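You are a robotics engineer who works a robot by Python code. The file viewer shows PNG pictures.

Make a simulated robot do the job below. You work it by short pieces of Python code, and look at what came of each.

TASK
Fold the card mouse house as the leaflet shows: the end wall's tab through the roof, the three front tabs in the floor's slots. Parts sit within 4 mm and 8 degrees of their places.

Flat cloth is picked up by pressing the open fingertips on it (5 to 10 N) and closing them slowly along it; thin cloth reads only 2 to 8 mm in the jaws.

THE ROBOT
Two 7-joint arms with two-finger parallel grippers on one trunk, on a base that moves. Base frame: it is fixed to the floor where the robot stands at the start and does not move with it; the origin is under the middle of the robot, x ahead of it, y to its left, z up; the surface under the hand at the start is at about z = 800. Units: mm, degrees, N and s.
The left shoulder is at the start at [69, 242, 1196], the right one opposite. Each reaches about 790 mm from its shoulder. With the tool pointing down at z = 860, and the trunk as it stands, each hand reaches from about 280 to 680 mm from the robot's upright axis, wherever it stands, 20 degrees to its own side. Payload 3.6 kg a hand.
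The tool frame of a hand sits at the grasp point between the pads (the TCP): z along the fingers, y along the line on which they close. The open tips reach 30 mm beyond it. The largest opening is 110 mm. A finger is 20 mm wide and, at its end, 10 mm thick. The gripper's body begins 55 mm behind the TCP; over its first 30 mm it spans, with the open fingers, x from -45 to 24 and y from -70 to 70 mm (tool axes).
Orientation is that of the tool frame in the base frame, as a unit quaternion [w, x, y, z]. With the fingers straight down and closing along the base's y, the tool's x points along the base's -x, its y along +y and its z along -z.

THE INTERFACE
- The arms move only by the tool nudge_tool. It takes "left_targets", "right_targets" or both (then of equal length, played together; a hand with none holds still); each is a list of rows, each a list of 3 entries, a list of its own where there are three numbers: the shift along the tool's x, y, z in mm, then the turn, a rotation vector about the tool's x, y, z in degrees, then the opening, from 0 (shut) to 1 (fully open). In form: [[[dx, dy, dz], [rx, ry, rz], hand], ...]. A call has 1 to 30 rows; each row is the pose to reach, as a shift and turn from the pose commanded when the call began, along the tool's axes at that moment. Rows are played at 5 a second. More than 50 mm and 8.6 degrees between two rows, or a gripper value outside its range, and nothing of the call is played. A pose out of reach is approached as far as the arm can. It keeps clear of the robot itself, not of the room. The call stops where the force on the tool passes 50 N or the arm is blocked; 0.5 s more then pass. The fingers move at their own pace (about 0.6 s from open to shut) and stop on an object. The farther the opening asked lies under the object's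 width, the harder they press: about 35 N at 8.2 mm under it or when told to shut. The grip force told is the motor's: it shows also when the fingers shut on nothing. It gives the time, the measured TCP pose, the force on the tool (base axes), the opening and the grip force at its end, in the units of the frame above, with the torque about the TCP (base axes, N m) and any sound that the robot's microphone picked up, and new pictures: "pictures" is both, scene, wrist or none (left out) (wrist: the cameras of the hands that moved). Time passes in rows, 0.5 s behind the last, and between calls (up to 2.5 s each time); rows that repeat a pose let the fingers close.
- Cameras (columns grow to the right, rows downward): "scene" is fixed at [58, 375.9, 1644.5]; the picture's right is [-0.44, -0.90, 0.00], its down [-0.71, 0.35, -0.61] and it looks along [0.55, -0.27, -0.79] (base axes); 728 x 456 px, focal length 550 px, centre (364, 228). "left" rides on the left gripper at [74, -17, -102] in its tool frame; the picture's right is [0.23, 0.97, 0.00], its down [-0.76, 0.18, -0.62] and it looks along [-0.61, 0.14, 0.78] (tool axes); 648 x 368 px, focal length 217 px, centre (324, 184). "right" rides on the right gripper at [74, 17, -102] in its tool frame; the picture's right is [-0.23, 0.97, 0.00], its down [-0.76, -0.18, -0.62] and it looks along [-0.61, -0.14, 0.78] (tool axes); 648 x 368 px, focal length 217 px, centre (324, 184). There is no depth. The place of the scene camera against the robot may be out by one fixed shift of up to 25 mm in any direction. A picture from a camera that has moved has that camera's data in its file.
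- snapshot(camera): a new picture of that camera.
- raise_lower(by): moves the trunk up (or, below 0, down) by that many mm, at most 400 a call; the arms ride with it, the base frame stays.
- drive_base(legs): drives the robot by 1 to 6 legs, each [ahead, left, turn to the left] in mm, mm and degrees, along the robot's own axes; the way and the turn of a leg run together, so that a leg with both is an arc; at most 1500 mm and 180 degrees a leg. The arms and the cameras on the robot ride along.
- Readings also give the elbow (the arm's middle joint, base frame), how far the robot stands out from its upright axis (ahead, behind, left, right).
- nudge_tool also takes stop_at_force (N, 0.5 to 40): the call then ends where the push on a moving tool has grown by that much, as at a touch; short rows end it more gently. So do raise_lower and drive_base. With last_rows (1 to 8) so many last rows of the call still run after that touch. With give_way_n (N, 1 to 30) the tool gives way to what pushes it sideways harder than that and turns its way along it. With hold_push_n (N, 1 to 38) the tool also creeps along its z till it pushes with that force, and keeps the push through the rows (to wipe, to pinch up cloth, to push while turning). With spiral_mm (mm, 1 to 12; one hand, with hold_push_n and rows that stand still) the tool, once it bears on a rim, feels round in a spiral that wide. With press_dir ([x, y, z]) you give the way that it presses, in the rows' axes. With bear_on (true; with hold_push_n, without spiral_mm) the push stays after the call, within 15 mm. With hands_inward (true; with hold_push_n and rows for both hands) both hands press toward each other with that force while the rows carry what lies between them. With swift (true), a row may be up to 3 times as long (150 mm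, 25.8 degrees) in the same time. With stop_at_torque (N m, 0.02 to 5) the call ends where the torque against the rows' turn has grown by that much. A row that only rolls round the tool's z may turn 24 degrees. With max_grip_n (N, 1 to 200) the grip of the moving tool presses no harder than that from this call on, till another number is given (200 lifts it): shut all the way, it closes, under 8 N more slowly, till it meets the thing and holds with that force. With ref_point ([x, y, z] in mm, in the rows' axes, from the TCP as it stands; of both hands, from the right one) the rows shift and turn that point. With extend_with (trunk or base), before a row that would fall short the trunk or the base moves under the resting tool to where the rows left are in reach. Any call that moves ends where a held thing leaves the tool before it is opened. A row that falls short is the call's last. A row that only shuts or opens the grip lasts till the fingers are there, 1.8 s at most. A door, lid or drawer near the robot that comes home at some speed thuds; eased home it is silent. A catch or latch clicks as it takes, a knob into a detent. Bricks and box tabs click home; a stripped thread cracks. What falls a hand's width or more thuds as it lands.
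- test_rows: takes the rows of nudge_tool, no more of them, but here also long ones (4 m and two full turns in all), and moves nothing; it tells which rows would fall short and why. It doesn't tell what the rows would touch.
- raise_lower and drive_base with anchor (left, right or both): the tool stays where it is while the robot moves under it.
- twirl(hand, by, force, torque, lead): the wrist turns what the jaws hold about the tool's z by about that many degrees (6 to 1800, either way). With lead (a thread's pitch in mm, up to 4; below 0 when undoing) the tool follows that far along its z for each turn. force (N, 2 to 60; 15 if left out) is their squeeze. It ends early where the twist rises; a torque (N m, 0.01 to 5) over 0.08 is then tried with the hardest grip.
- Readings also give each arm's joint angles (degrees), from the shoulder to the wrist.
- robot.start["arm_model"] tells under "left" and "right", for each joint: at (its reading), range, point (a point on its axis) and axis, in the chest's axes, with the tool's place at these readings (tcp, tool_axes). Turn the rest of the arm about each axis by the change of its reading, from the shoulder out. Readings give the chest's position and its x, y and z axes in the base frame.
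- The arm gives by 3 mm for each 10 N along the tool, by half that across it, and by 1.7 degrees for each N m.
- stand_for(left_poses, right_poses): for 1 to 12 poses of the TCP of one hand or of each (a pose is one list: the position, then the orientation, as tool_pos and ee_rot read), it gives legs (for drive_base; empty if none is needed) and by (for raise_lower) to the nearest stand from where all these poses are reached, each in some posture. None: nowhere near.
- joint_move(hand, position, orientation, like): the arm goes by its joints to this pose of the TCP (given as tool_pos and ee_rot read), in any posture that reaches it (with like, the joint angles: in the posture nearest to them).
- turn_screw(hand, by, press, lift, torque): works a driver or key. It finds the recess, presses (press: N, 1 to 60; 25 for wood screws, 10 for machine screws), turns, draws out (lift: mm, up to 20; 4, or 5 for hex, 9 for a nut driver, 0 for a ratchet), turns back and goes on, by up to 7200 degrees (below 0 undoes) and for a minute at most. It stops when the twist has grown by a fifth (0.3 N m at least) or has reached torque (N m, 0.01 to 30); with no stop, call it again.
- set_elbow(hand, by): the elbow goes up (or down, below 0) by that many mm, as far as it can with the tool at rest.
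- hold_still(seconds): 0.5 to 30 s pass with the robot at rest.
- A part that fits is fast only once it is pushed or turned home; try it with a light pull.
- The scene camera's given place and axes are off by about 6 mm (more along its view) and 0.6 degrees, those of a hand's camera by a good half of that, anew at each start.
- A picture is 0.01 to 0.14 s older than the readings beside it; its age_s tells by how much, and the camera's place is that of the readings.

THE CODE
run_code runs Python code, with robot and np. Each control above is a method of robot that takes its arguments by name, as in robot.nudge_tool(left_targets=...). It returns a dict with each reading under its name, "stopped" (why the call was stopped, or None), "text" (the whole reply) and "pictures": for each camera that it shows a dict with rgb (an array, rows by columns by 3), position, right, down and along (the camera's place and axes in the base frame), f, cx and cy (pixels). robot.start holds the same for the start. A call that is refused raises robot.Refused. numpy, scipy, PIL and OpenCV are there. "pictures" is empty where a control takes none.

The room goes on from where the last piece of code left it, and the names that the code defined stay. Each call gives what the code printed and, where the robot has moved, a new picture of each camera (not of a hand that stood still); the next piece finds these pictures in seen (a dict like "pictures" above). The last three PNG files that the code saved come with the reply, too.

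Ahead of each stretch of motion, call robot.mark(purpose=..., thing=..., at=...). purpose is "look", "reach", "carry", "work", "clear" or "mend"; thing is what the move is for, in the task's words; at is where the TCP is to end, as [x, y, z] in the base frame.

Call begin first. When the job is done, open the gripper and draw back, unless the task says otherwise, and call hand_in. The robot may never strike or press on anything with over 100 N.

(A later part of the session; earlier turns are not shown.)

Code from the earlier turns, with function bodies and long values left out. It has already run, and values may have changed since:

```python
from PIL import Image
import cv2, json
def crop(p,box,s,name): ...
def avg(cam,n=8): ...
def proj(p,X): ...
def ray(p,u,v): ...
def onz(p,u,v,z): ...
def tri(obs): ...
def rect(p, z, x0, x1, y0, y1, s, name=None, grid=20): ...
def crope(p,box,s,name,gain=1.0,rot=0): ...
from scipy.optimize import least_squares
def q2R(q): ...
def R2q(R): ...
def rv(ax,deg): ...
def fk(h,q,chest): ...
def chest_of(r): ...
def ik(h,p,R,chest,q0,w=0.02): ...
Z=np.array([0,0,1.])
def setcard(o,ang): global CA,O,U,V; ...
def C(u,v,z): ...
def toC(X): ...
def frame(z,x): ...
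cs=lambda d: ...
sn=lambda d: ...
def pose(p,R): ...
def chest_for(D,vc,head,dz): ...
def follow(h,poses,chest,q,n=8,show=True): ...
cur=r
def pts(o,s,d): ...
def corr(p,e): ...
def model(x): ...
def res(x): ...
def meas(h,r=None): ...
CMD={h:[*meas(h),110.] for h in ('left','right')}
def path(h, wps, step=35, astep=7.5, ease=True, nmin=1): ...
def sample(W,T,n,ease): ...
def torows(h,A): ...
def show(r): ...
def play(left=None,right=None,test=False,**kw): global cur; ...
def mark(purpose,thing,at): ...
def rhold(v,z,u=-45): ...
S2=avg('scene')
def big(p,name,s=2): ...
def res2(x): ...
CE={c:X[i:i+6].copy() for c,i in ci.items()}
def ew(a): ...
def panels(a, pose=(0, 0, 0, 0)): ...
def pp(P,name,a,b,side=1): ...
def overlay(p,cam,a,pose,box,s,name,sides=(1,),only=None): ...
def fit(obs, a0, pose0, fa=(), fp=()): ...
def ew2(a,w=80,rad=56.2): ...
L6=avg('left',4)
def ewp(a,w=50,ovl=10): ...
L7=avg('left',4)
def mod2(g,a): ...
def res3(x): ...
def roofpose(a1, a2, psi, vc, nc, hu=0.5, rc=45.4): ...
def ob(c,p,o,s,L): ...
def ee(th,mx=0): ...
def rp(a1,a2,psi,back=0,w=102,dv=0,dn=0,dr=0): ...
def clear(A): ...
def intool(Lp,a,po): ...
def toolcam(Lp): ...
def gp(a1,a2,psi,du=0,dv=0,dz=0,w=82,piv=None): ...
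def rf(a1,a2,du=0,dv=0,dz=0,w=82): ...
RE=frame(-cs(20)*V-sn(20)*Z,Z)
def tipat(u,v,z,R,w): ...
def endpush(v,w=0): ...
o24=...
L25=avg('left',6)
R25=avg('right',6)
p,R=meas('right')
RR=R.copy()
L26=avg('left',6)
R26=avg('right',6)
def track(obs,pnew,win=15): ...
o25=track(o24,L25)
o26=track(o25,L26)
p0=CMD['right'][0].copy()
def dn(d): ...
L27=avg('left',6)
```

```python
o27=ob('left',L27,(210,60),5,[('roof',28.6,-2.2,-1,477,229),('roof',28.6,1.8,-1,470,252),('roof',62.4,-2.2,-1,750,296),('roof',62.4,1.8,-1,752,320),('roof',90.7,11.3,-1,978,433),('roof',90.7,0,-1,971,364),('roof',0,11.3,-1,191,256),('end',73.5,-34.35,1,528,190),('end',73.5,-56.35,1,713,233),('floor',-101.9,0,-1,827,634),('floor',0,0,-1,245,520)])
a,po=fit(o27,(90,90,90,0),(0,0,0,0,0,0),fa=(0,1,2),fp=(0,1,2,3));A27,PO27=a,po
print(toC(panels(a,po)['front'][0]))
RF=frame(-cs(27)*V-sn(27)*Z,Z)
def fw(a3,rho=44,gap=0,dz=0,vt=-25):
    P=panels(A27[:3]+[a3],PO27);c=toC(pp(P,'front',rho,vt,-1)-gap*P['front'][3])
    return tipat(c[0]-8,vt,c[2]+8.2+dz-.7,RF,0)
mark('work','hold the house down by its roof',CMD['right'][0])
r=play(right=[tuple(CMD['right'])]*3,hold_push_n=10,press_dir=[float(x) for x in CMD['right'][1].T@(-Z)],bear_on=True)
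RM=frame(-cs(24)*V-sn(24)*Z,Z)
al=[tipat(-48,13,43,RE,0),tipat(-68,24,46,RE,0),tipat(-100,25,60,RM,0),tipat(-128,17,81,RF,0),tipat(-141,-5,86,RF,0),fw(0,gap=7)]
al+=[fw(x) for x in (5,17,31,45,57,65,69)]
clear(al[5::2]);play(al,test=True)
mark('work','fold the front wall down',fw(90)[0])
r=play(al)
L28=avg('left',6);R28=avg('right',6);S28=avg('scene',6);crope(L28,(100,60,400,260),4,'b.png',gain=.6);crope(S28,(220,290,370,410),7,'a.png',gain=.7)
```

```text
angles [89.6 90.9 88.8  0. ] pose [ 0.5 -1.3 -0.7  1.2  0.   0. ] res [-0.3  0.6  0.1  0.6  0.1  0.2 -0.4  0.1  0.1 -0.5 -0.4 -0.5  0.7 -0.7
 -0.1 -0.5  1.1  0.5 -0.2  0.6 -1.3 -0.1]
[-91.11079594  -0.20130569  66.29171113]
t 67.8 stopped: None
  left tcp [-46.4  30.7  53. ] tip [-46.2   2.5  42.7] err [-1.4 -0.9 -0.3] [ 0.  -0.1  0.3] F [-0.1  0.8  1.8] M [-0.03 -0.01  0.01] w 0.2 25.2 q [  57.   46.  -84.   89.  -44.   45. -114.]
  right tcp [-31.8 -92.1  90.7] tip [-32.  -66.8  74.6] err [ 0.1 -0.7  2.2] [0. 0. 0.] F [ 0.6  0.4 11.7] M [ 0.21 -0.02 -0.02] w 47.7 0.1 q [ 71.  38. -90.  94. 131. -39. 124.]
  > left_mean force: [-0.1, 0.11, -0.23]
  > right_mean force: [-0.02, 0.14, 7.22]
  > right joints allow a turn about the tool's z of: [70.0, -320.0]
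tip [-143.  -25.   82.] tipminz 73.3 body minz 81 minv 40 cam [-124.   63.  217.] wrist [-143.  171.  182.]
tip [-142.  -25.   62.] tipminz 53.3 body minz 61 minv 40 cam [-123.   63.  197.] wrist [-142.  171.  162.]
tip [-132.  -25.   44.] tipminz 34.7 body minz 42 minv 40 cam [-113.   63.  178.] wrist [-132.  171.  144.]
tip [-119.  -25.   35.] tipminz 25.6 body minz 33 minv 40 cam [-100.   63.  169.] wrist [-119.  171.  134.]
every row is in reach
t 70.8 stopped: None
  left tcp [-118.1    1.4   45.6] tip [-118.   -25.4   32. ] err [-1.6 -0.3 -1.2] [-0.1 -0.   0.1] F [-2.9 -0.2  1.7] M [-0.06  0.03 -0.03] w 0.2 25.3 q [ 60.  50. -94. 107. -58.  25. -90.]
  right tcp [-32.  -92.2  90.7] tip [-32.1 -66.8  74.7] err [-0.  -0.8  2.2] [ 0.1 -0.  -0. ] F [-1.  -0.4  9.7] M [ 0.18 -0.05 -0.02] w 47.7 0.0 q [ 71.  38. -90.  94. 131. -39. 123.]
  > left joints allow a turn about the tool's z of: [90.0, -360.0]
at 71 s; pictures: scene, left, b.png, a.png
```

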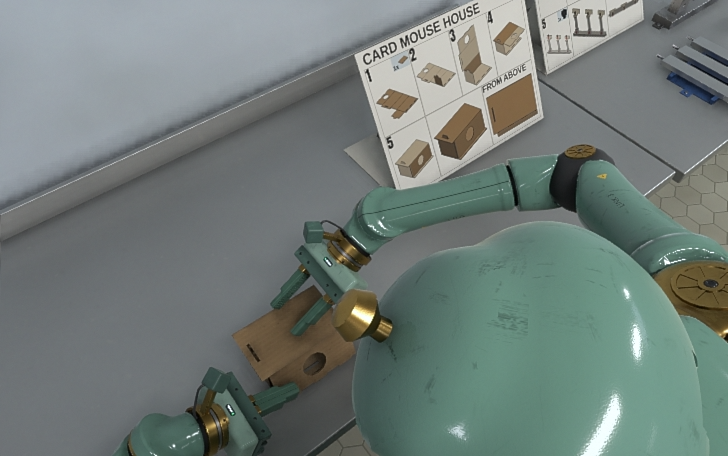

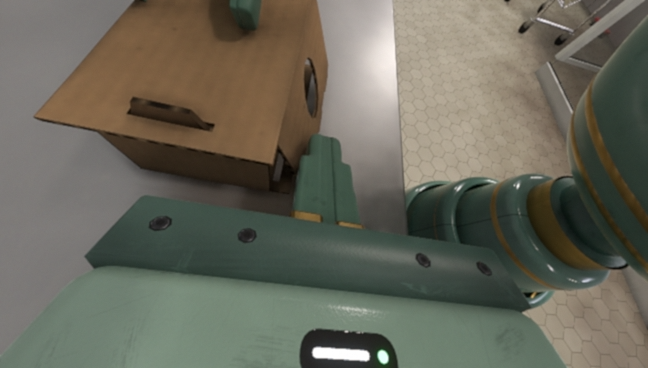

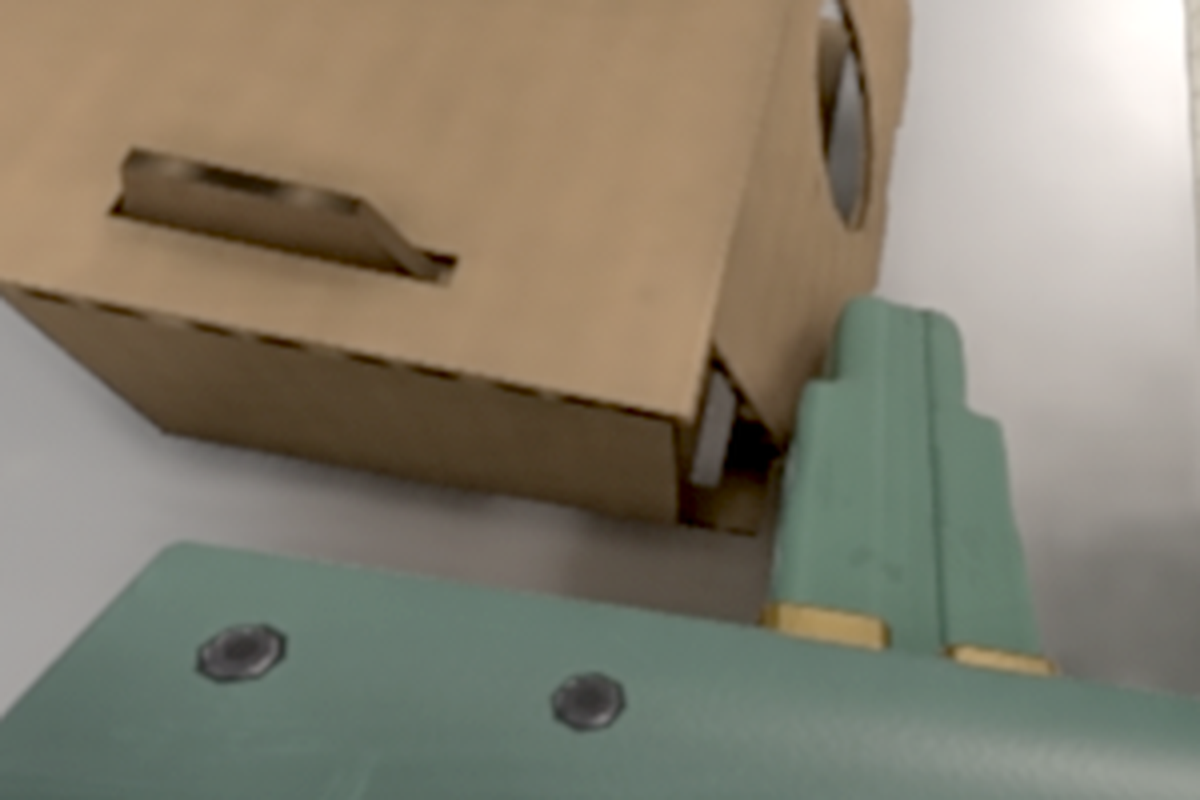

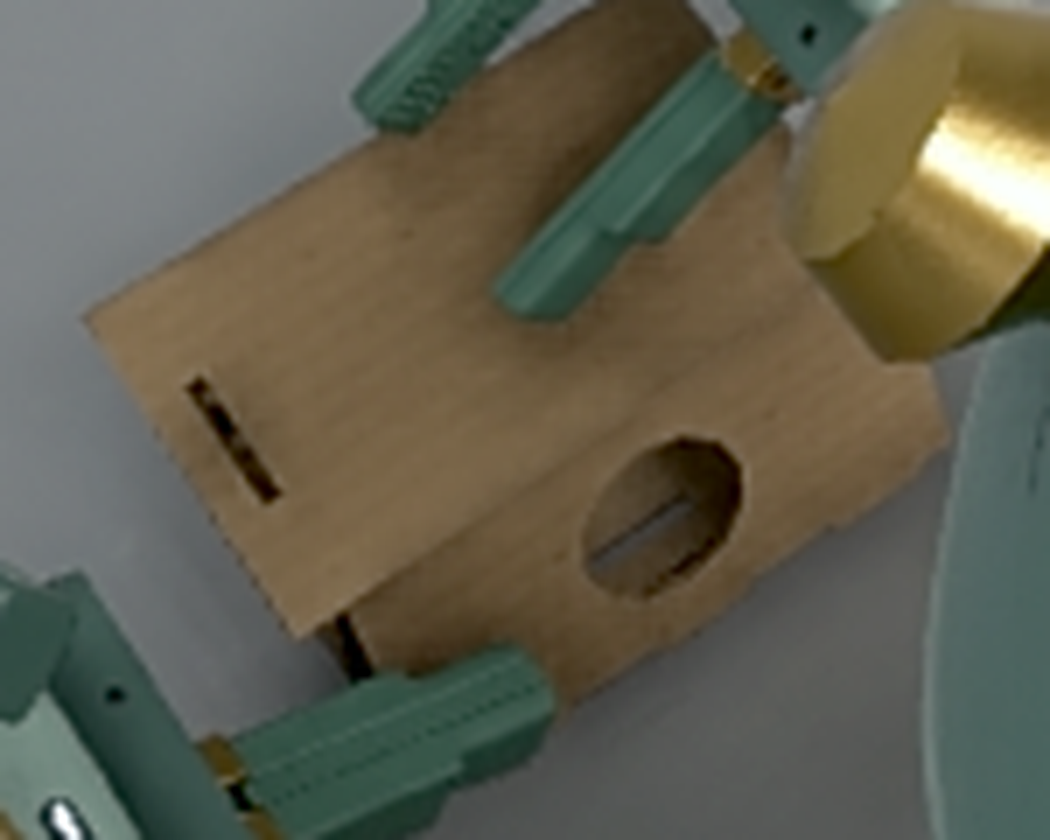

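```python
p,R=meas('right');f=R.T@np.array(cur['right_contact_force']);CMD['right']=[p-R@(f*[.15,.15,.3]),R,48]
p0,RR,_=CMD['right'];bf=p0+30*RR[:,2]-10*RR[:,0]+29*U
def roll(d): Q=rv(V,d);return (bf+Q@(p0-bf),Q@RR,48)
mark('work','hold the house down by its back wall',roll(3)[0])
r=play(right=[roll(1.5),roll(3)],hold_push_n=12,press_dir=[float(x) for x in RR.T@(-Z)],bear_on=True)
mark('work','front tabs into the floor slots',fw(90)[0])
r=play([fw(x,dz=z) for x,z in ((71,.8),(73,1.6),(75,2.4),(77,3),(79,3.4),(81,3.8),(83,4),(85,4),(87,4),(88.5,4),(90,3.5))],stop_at_force=3.5)
L29=avg('left',6);R29=avg('right',6);S29=avg('scene',6);crope(L29,(160,0,400,230),4,'b.png',gain=.5);crope(S29,(220,290,370,410),7,'a.png',gain=.7)
```

```text
t 71.6 stopped: None
  left tcp [-117.9    1.7   45.7] tip [-117.8  -25.1   32.1] err [-1.5 -0.1 -1.1] [-0.   0.   0.3] F [-2.1  0.7  2.4] M [-0.03  0.05 -0.04] w 0.2 25.3 q [ 60.  50. -95. 107. -58.  25. -90.]
  right tcp [-31.3 -90.2  92.7] tip [-32.  -64.7  76.8] err [ 0.2 -0.7  2.1] [0. 0. 0.] F [ 0.9  0.  11.1] M [ 0.28 -0.28  0.05] w 47.7 0.0 q [ 71.  37. -90.  93. 133. -42. 124.]
  > right joints allow a turn about the tool's z of: [70.0, -320.0]
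t 73.9 stopped: stopped in row 9 (left hand): the force on the tool changed by as much as was asked; the commanded pose now lies on the row's line, as far along as the tool got
  left tcp [-107.5    2.3   46.5] tip [-107.4  -24.4   32.8] err [-0.4  0.2 -0.1] [0. 0. 0.] F [-2.5  1.1 -0.9] M [ 0.03  0.04 -0.05] w 0.2 25.3 q [ 61.  49. -94. 105. -57.  27. -91.]
  right tcp [-30.8 -92.3  93. ] tip [-31.5 -66.9  77.1] err [ 0.7 -2.9  2.4] [ 0.1 -0.2  0.1] F [ 0.5  1.1 12.2] M [ 0.21 -0.27 -0.01] w 47.6 0.4 q [ 71.  37. -90.  92. 133. -41. 124.]
  > left joints allow a turn about the tool's z of: [90.0, -350.0]
  > stopped in row 9 (left hand): the force on the tool changed by as much as was asked; the commanded pose now lies on the row's line, as far along as the tool got
at 74 s; pictures: scene, right, left, b.png, a.png
```

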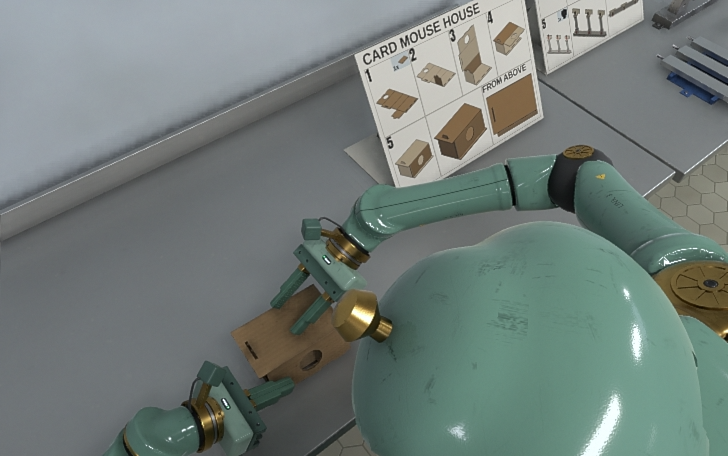

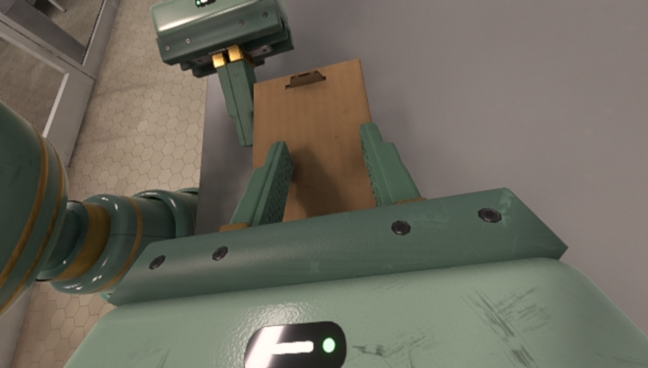

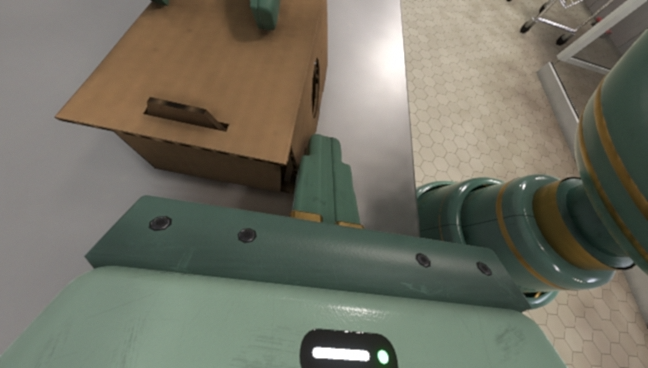

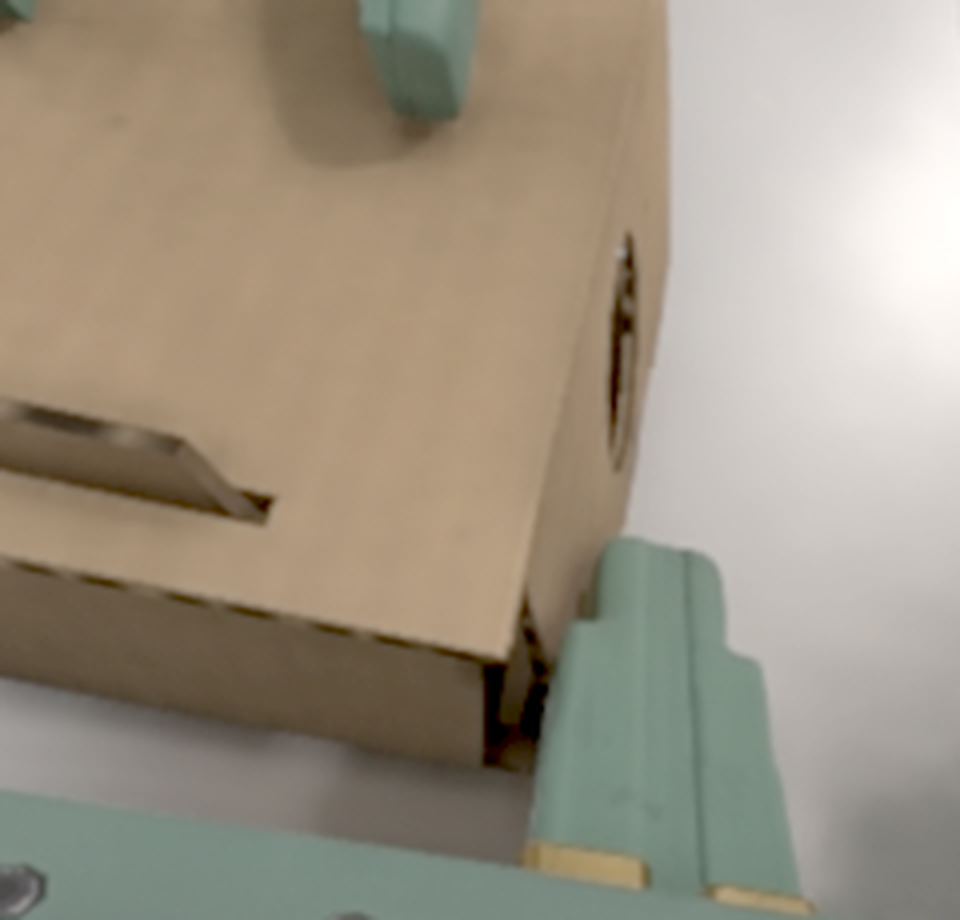

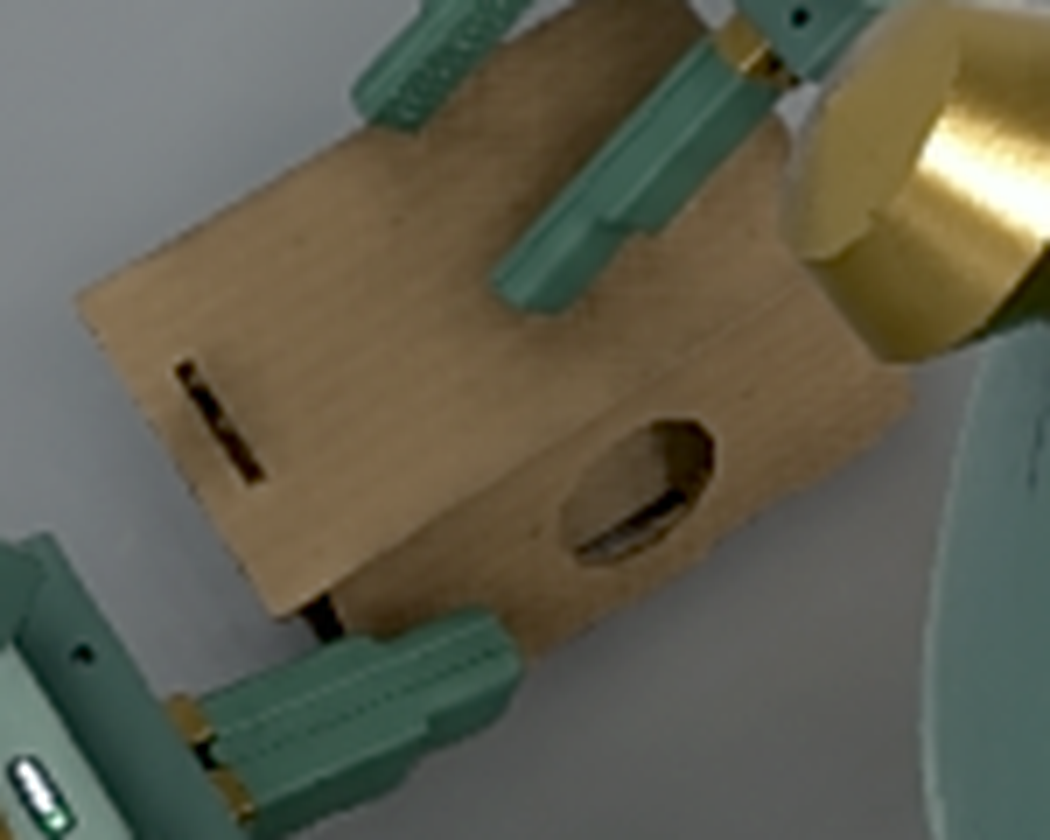

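```python
L29=avg('left',12)
crope(L29,(45,85,245,205),6,'a.png',gain=.6);crope(L29,(265,110,345,205),11,'b.png',gain=.4);crope(L29,(285,0,365,140),8,'c.png',gain=.6)
```

```text
at 74 s; pictures: a.png, b.png, c.png
```

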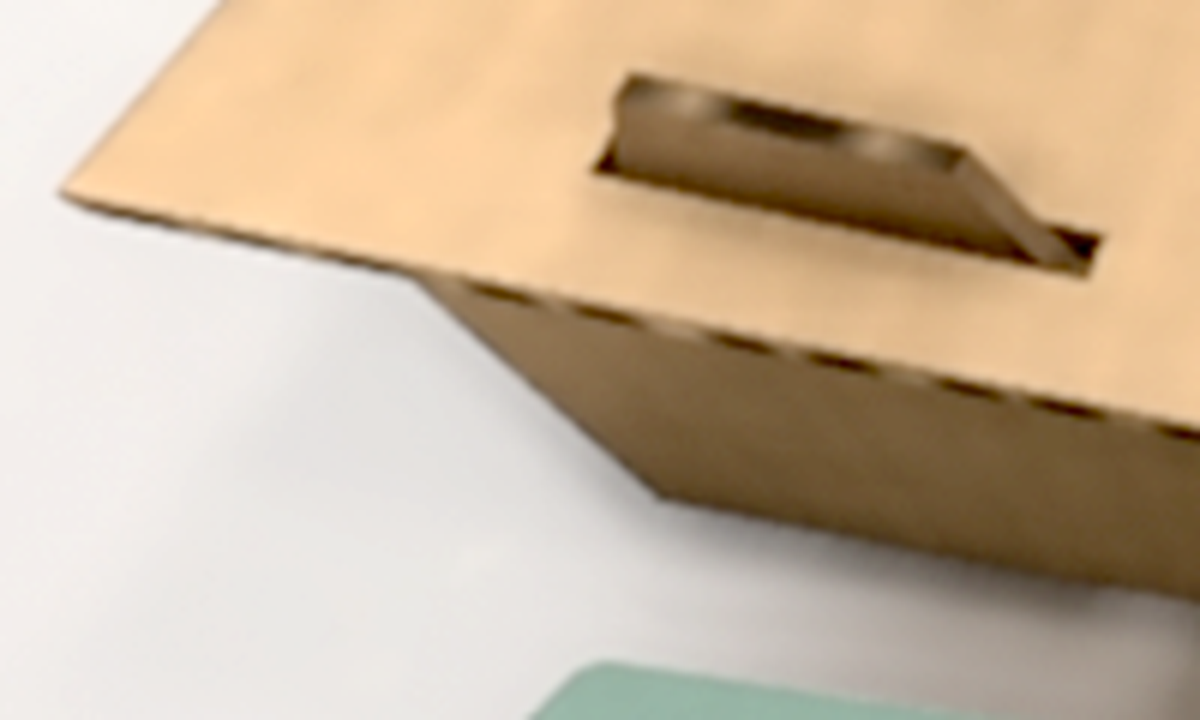

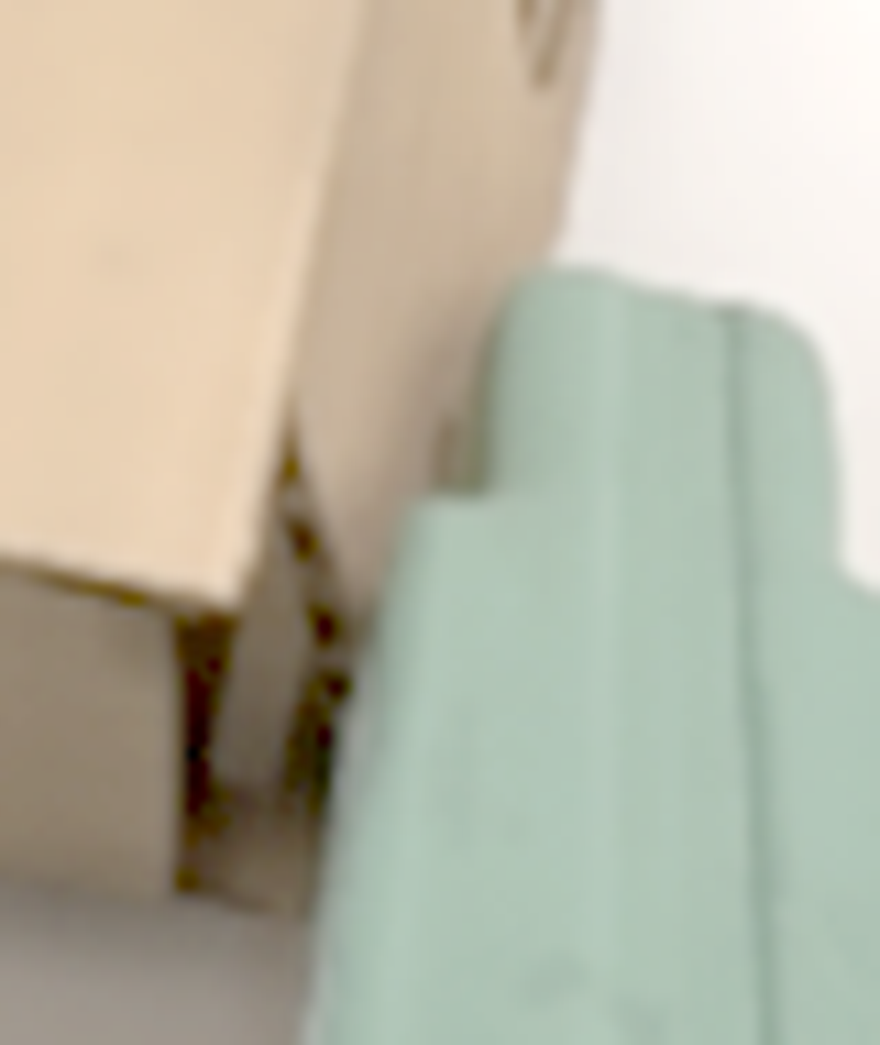

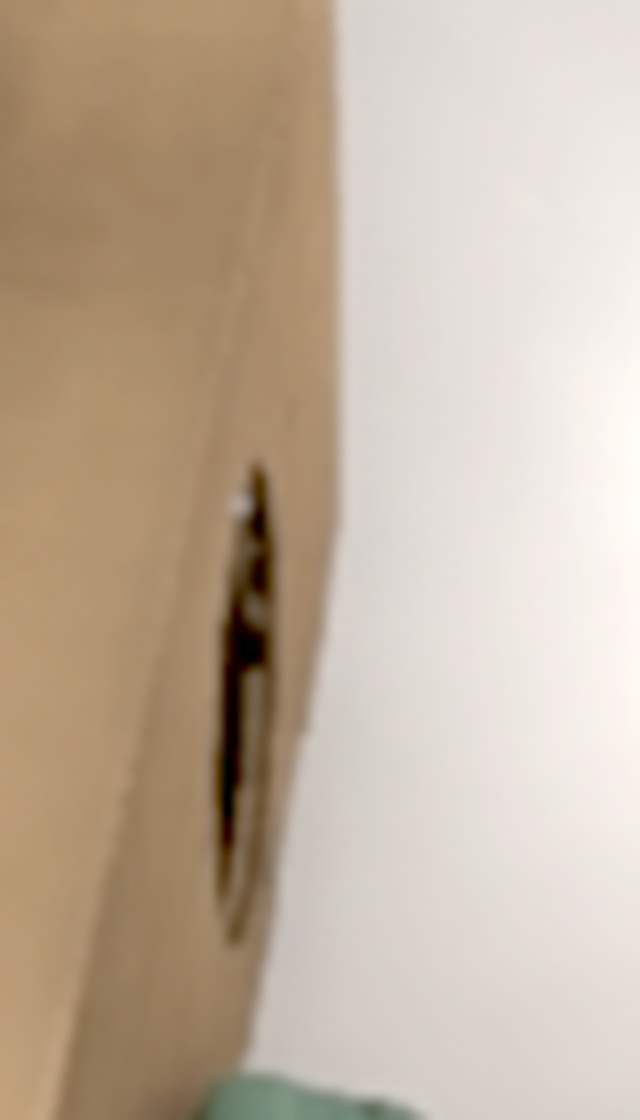

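```python
o29=ob('left',L29,(45,85),6,[('roof',28.6,1.8,-1,588,176),('roof',62.4,-2.2,-1,1107,235),('roof',62.4,1.8,-1,1088,280),('roof',0,11.3,-1,54,190),('end',73.5,-34.35,1,630,70),('end',73.5,-56.35,1,966,146),('floor',0,0,-1,660,499)])+ob('left',L29,(265,110),11,[('roof',90.7,11.3,-1,240,603),('floor',-87.8,0,-1,176,893)])+ob('left',L29,(285,0),8,[('front',61.7,-140,-1,342,520),('front',31.7,-50,-1,233,948),('front',31.7,-90,-1,257,462)])
a,po=fit(o29,(90,90,90,78),(0,0,0,0,0,0),fa=(0,1,2,3),fp=(0,1,2,3,4,5))
P=panels(a,po)
def infloor(P,X): o,e1,e2,n,_=P['floor'];return np.array([(X-o)@e1,(X-o)@e2,(X-o)@n+1.1]).round(1)
print(infloor(P,pp(P,'front',63.9,-70,1)),infloor(P,pp(P,'front',0,-70,0)))
overlay(L29,'left',a,po,(40,0,360,220),4,'a.png',sides=(-1,))
overlay(S29,'scene',a,po,(220,280,370,410),7,'b.png',sides=(-1,))
overlay(R29,'right',a,po,(200,40,420,230),5,'c.png',sides=(-1,),only=['roof'])
A29,PO29=a,po
```

```text
angles [90.4 90.7 88.5 81.8] pose [ 2.3 -0.7 -1.5  2.9 -0.7  1.2] res [ 0.6  0.4 -0.5  0.5 -0.2  0.3 -0.2  0.7 -1.1 -0.3  1.1  0.2 -0.9 -0.8
 -0.4 -0.9  1.3  0.7 -0.5 -4.  -1.8 -8.9  3.4 11.3]
[-100.3  -70.     2.5] [-91.4 -70.   65.8]
at 74 s; pictures: a.png, b.png, c.png
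```

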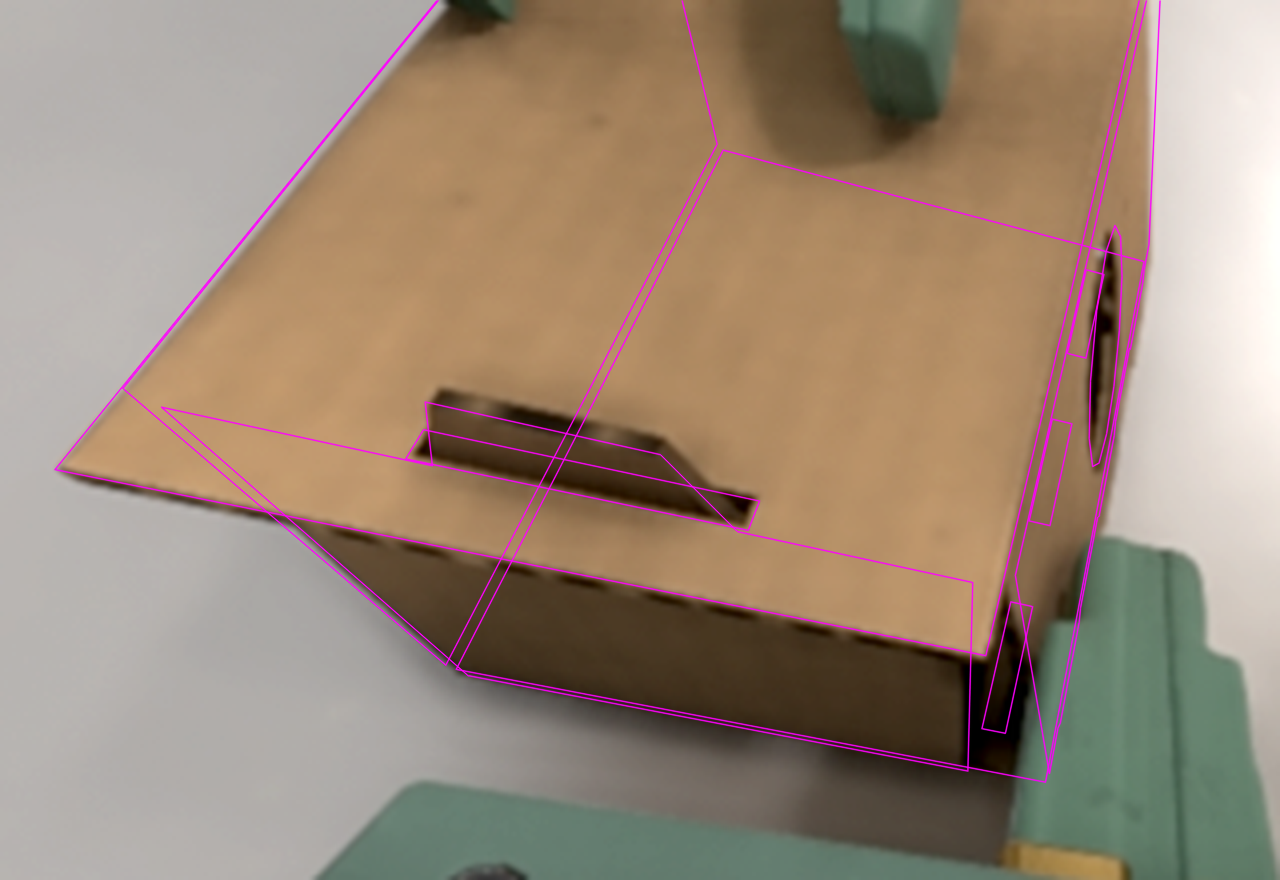

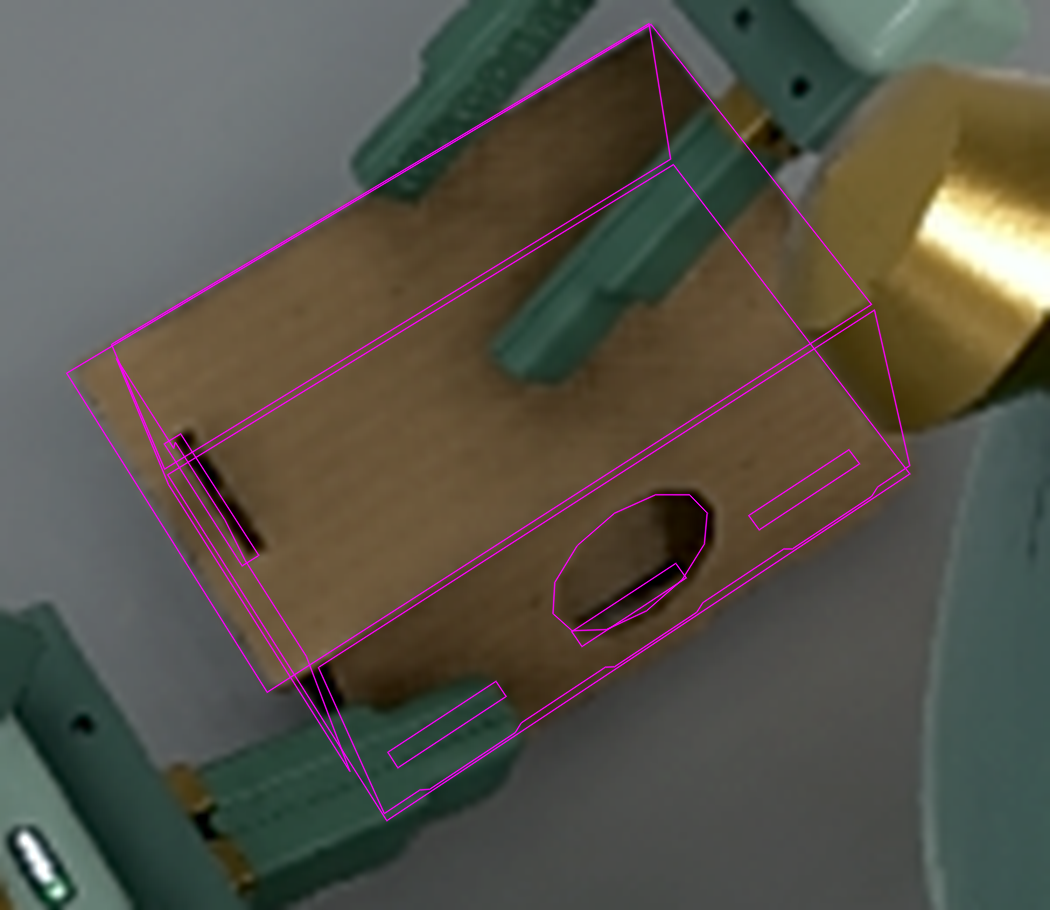

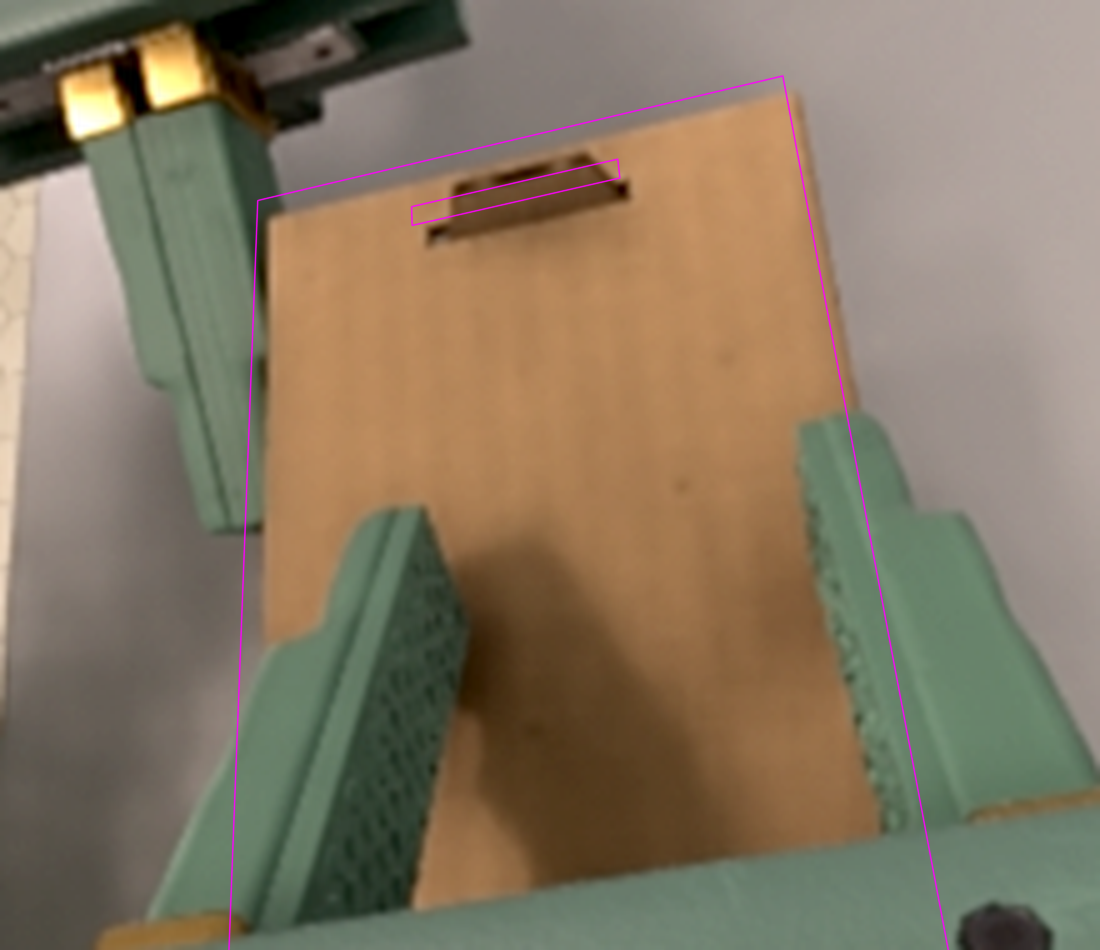

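```python
def fit2(obs,lines,a0,po0,fa,fp,shift=('right','scene')):
    def un(x):
        a=list(a0);po=list(po0)
        for i,k in enumerate(fa):a[k]=x[i]
        for i,k in enumerate(fp):po[k]=x[len(fa)+i]
        return a,po,{c:x[len(fa)+len(fp)+3*j:][:3] for j,c in enumerate(shift)}
    def f(x):
        a,po,sh=un(x);P=panels(a,po);out=[]
        cam=lambda c,p:corr(p,CE[c]+np.r_[sh.get(c,np.zeros(3)),0,0,0])
        for c,p,k,x1,x2,sd_,u,v in obs: out+=list(proj(cam(c,p),pp(P,k,x1,x2,sd_))-[u,v])
        for c,p,k,A_,B_,sd_,u,v in lines:
            q=cam(c,p);a_,b_=proj(q,pp(P,k,*A_,sd_)),proj(q,pp(P,k,*B_,sd_));d=(b_-a_)/np.linalg.norm(b_-a_);w=np.array([u,v])-a_;out.append(d[0]*w[1]-d[1]*w[0])
        for c in sh: out+=list(sh[c]/3)
        return np.array(out)
    s=least_squares(f,[a0[k] for k in fa]+[po0[k] for k in fp]+[0]*3*len(shift));a,po,sh=un(s.x)
    print('angles',np.round(a,1),'pose',np.round(po,1),'res',s.fun.round(1));return a,po
o29b=o29[:-2]+ob('right',R29,(200,40),5,[('roof',90.7,11.3,-1,271,219),('roof',0,11.3,-1,797,90),('roof',62.4,-2.2,-1,427,249),('roof',28.6,-2.2,-1,631,199)])+ob('scene',S29,(220,280),7,[('roof',90.7,11.3,-1,282,690),('roof',0,11.3,-1,74,371),('front',61.7,-140,-1,917,466),('front',31.7,-70,-1,637,563),('roof',45.5,-.2,-1,219,492),('floor',-90.7,-70,1,630,598)])
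ln=[('left',L29,'front',(0,-140),(61.7,-140),-1,285+334/8,1),('left',L29,'front',(0,0),(61.7,0),-1,265+338/11,110+610/11),('left',L29,'roof',(0,0),(0,-140),-1,45+226/6,85),('left',L29,'roof',(0,0),(0,-140),-1,40+447/4,0)]
a,po=fit2(o29b,ln,A29,PO29,(0,1,2,3),(0,1,2,3,4,5))
P=panels(a,po);print(infloor(P,pp(P,'front',63.9,-70,1)),infloor(P,pp(P,'front',0,-70,0)));A29,PO29=a,po
S29=avg('scene',12);crope(S29,(285,335,360,395),14,'b.png',gain=.8)
# flat blank: tab length
Lq=corr(L7,CE['left']);Rr=np.eye(3)
def rectc(p,cam,z,u0,u1,v0,v1,s,name):
    q=corr(p,CE[cam]);us=u1-(np.arange(int((u1-u0)*s))+.5)/s;vs=v1-(np.arange(int((v1-v0)*s))+.5)/s
    Xw=O+us[:,None,None]*U+vs[None,:,None]*V+z*Z;uv=proj(q,Xw).astype(np.float32)-.5
    im=cv2.remap(p['rgb'],uv[...,0],uv[...,1],cv2.INTER_CUBIC)
    for u in range(int(u0),int(u1),2): cv2.line(im,(0,int((u1-u)*s)),(20 if u%10 else 50,int((u1-u)*s)),(0,255,255),1)
    return im
Image.fromarray(np.vstack([rectc(L7,'left',2,200,230,-150,10,8,''),rectc(L6,'left',2,200,230,-150,10,8,''),rectc(S2,'scene',2,200,230,-150,10,8,'')])).save('a.png')
```

```text
angles [90.  90.4 89.8 79.4] pose [ 2.6 -0.5 -1.2  2.   0.1  1.3] res [ 1.4  0.5 -0.7  0.9 -0.3  0.5  0.7  0.1 -0.8 -0.1  0.8 -0.1 -0.9  0.
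 -1.6 -1.3  0.9  0.7 -1.1 -0.6  0.2  0.6 -0.2 -0.   0.4 -0.5 -0.4 -0.2
 -0.7 -0.4 -0.1 -0.5 -0.2  0.6  0.2  0.   0.2  0.3  0.4  0.   0.9  1.3
  1.1 -0.2 -0.3 -0.6  0.3 -0.3  0.2 -0.1]
[-101.6  -70.     1.1] [-91.1 -70.   64.1]
at 74 s; pictures: b.png, a.png
```

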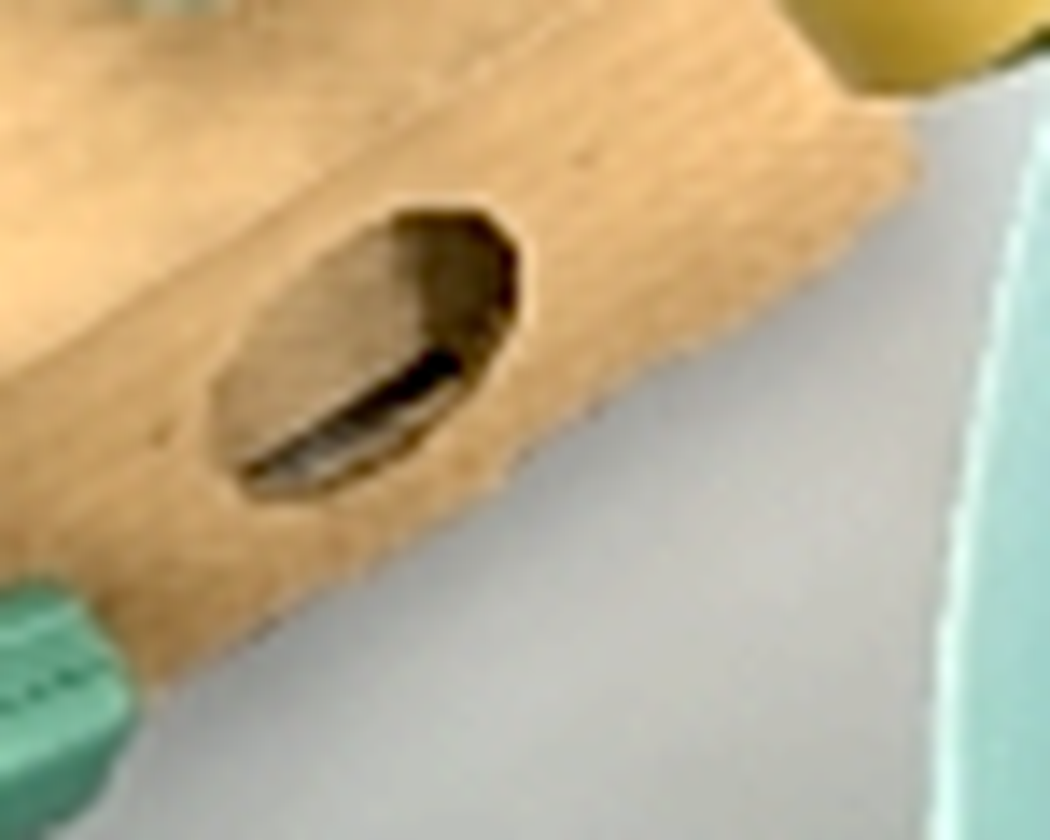

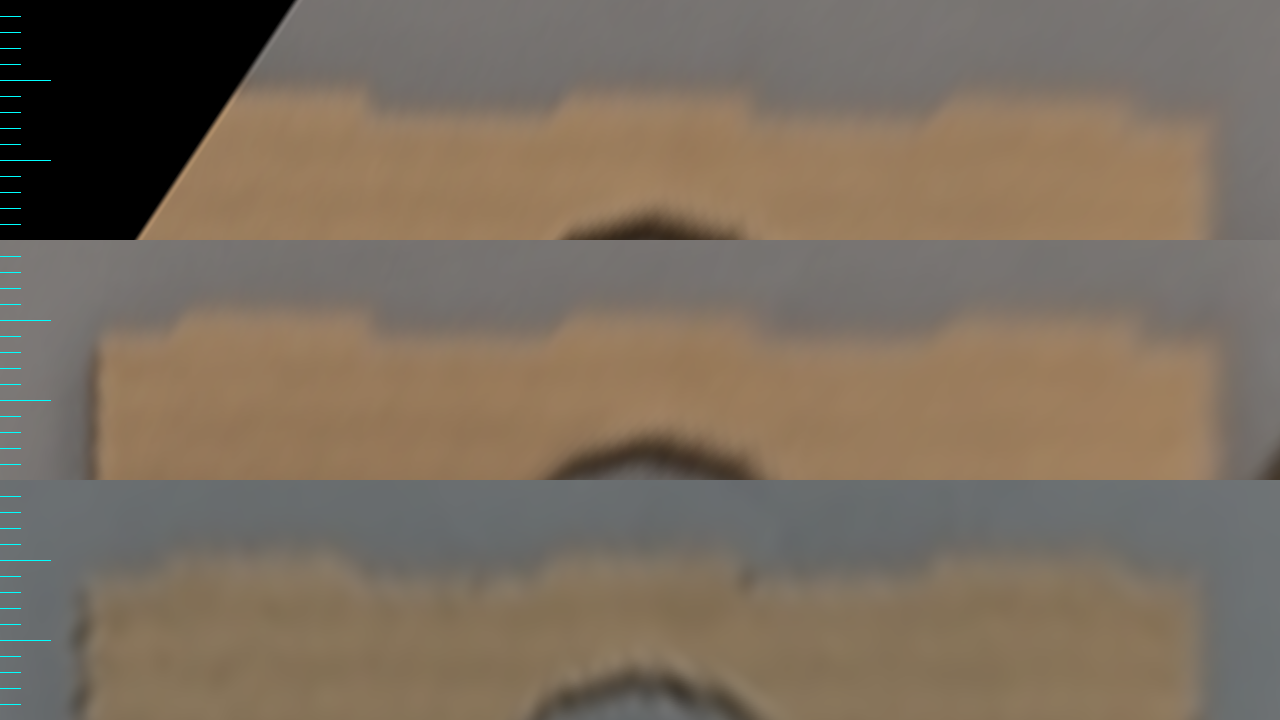

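```python
A27=[90,90.4,89.6];PO27=(2.0,-0.6,-1.2,1.2)
mark('mend','front wall',fw(32)[0])
r=play([fw(x,dz=z) for x,z in ((76,1),(68,0),(56,0),(44,0),(35,0),(31,0))])
L30=avg('left',6);R30=avg('right',6);crope(L30,(20,0,400,260),3,'b.png',gain=.6);crope(R30,(200,40,420,230),5,'a.png',gain=.7)
```

```text
t 75.5 stopped: None
  left tcp [-136.3    0.2   66.3] tip [-136.3  -26.6   52.7] err [-0.4 -1.6  1.2] [ 0.1 -0.   0.1] F [-0.6 -0.3 -0.1] M [-0.01 -0.02  0.01] w 0.2 25.7 q [ 64.  52. -98. 114. -61.  21. -82.]
  right tcp [-31.  -92.3  92.8] tip [-31.7 -66.8  76.9] err [ 0.5 -2.9  2.2] [ 0.1 -0.2  0.1] F [-0.3 -0.3 12.3] M [ 0.26 -0.27 -0.03] w 47.6 0.0 q [ 71.  37. -90.  92. 133. -42. 124.]
  > left joints allow a turn about the tool's z of: [90.0, -360.0]
at 76 s; pictures: scene, left, b.png, a.png
```

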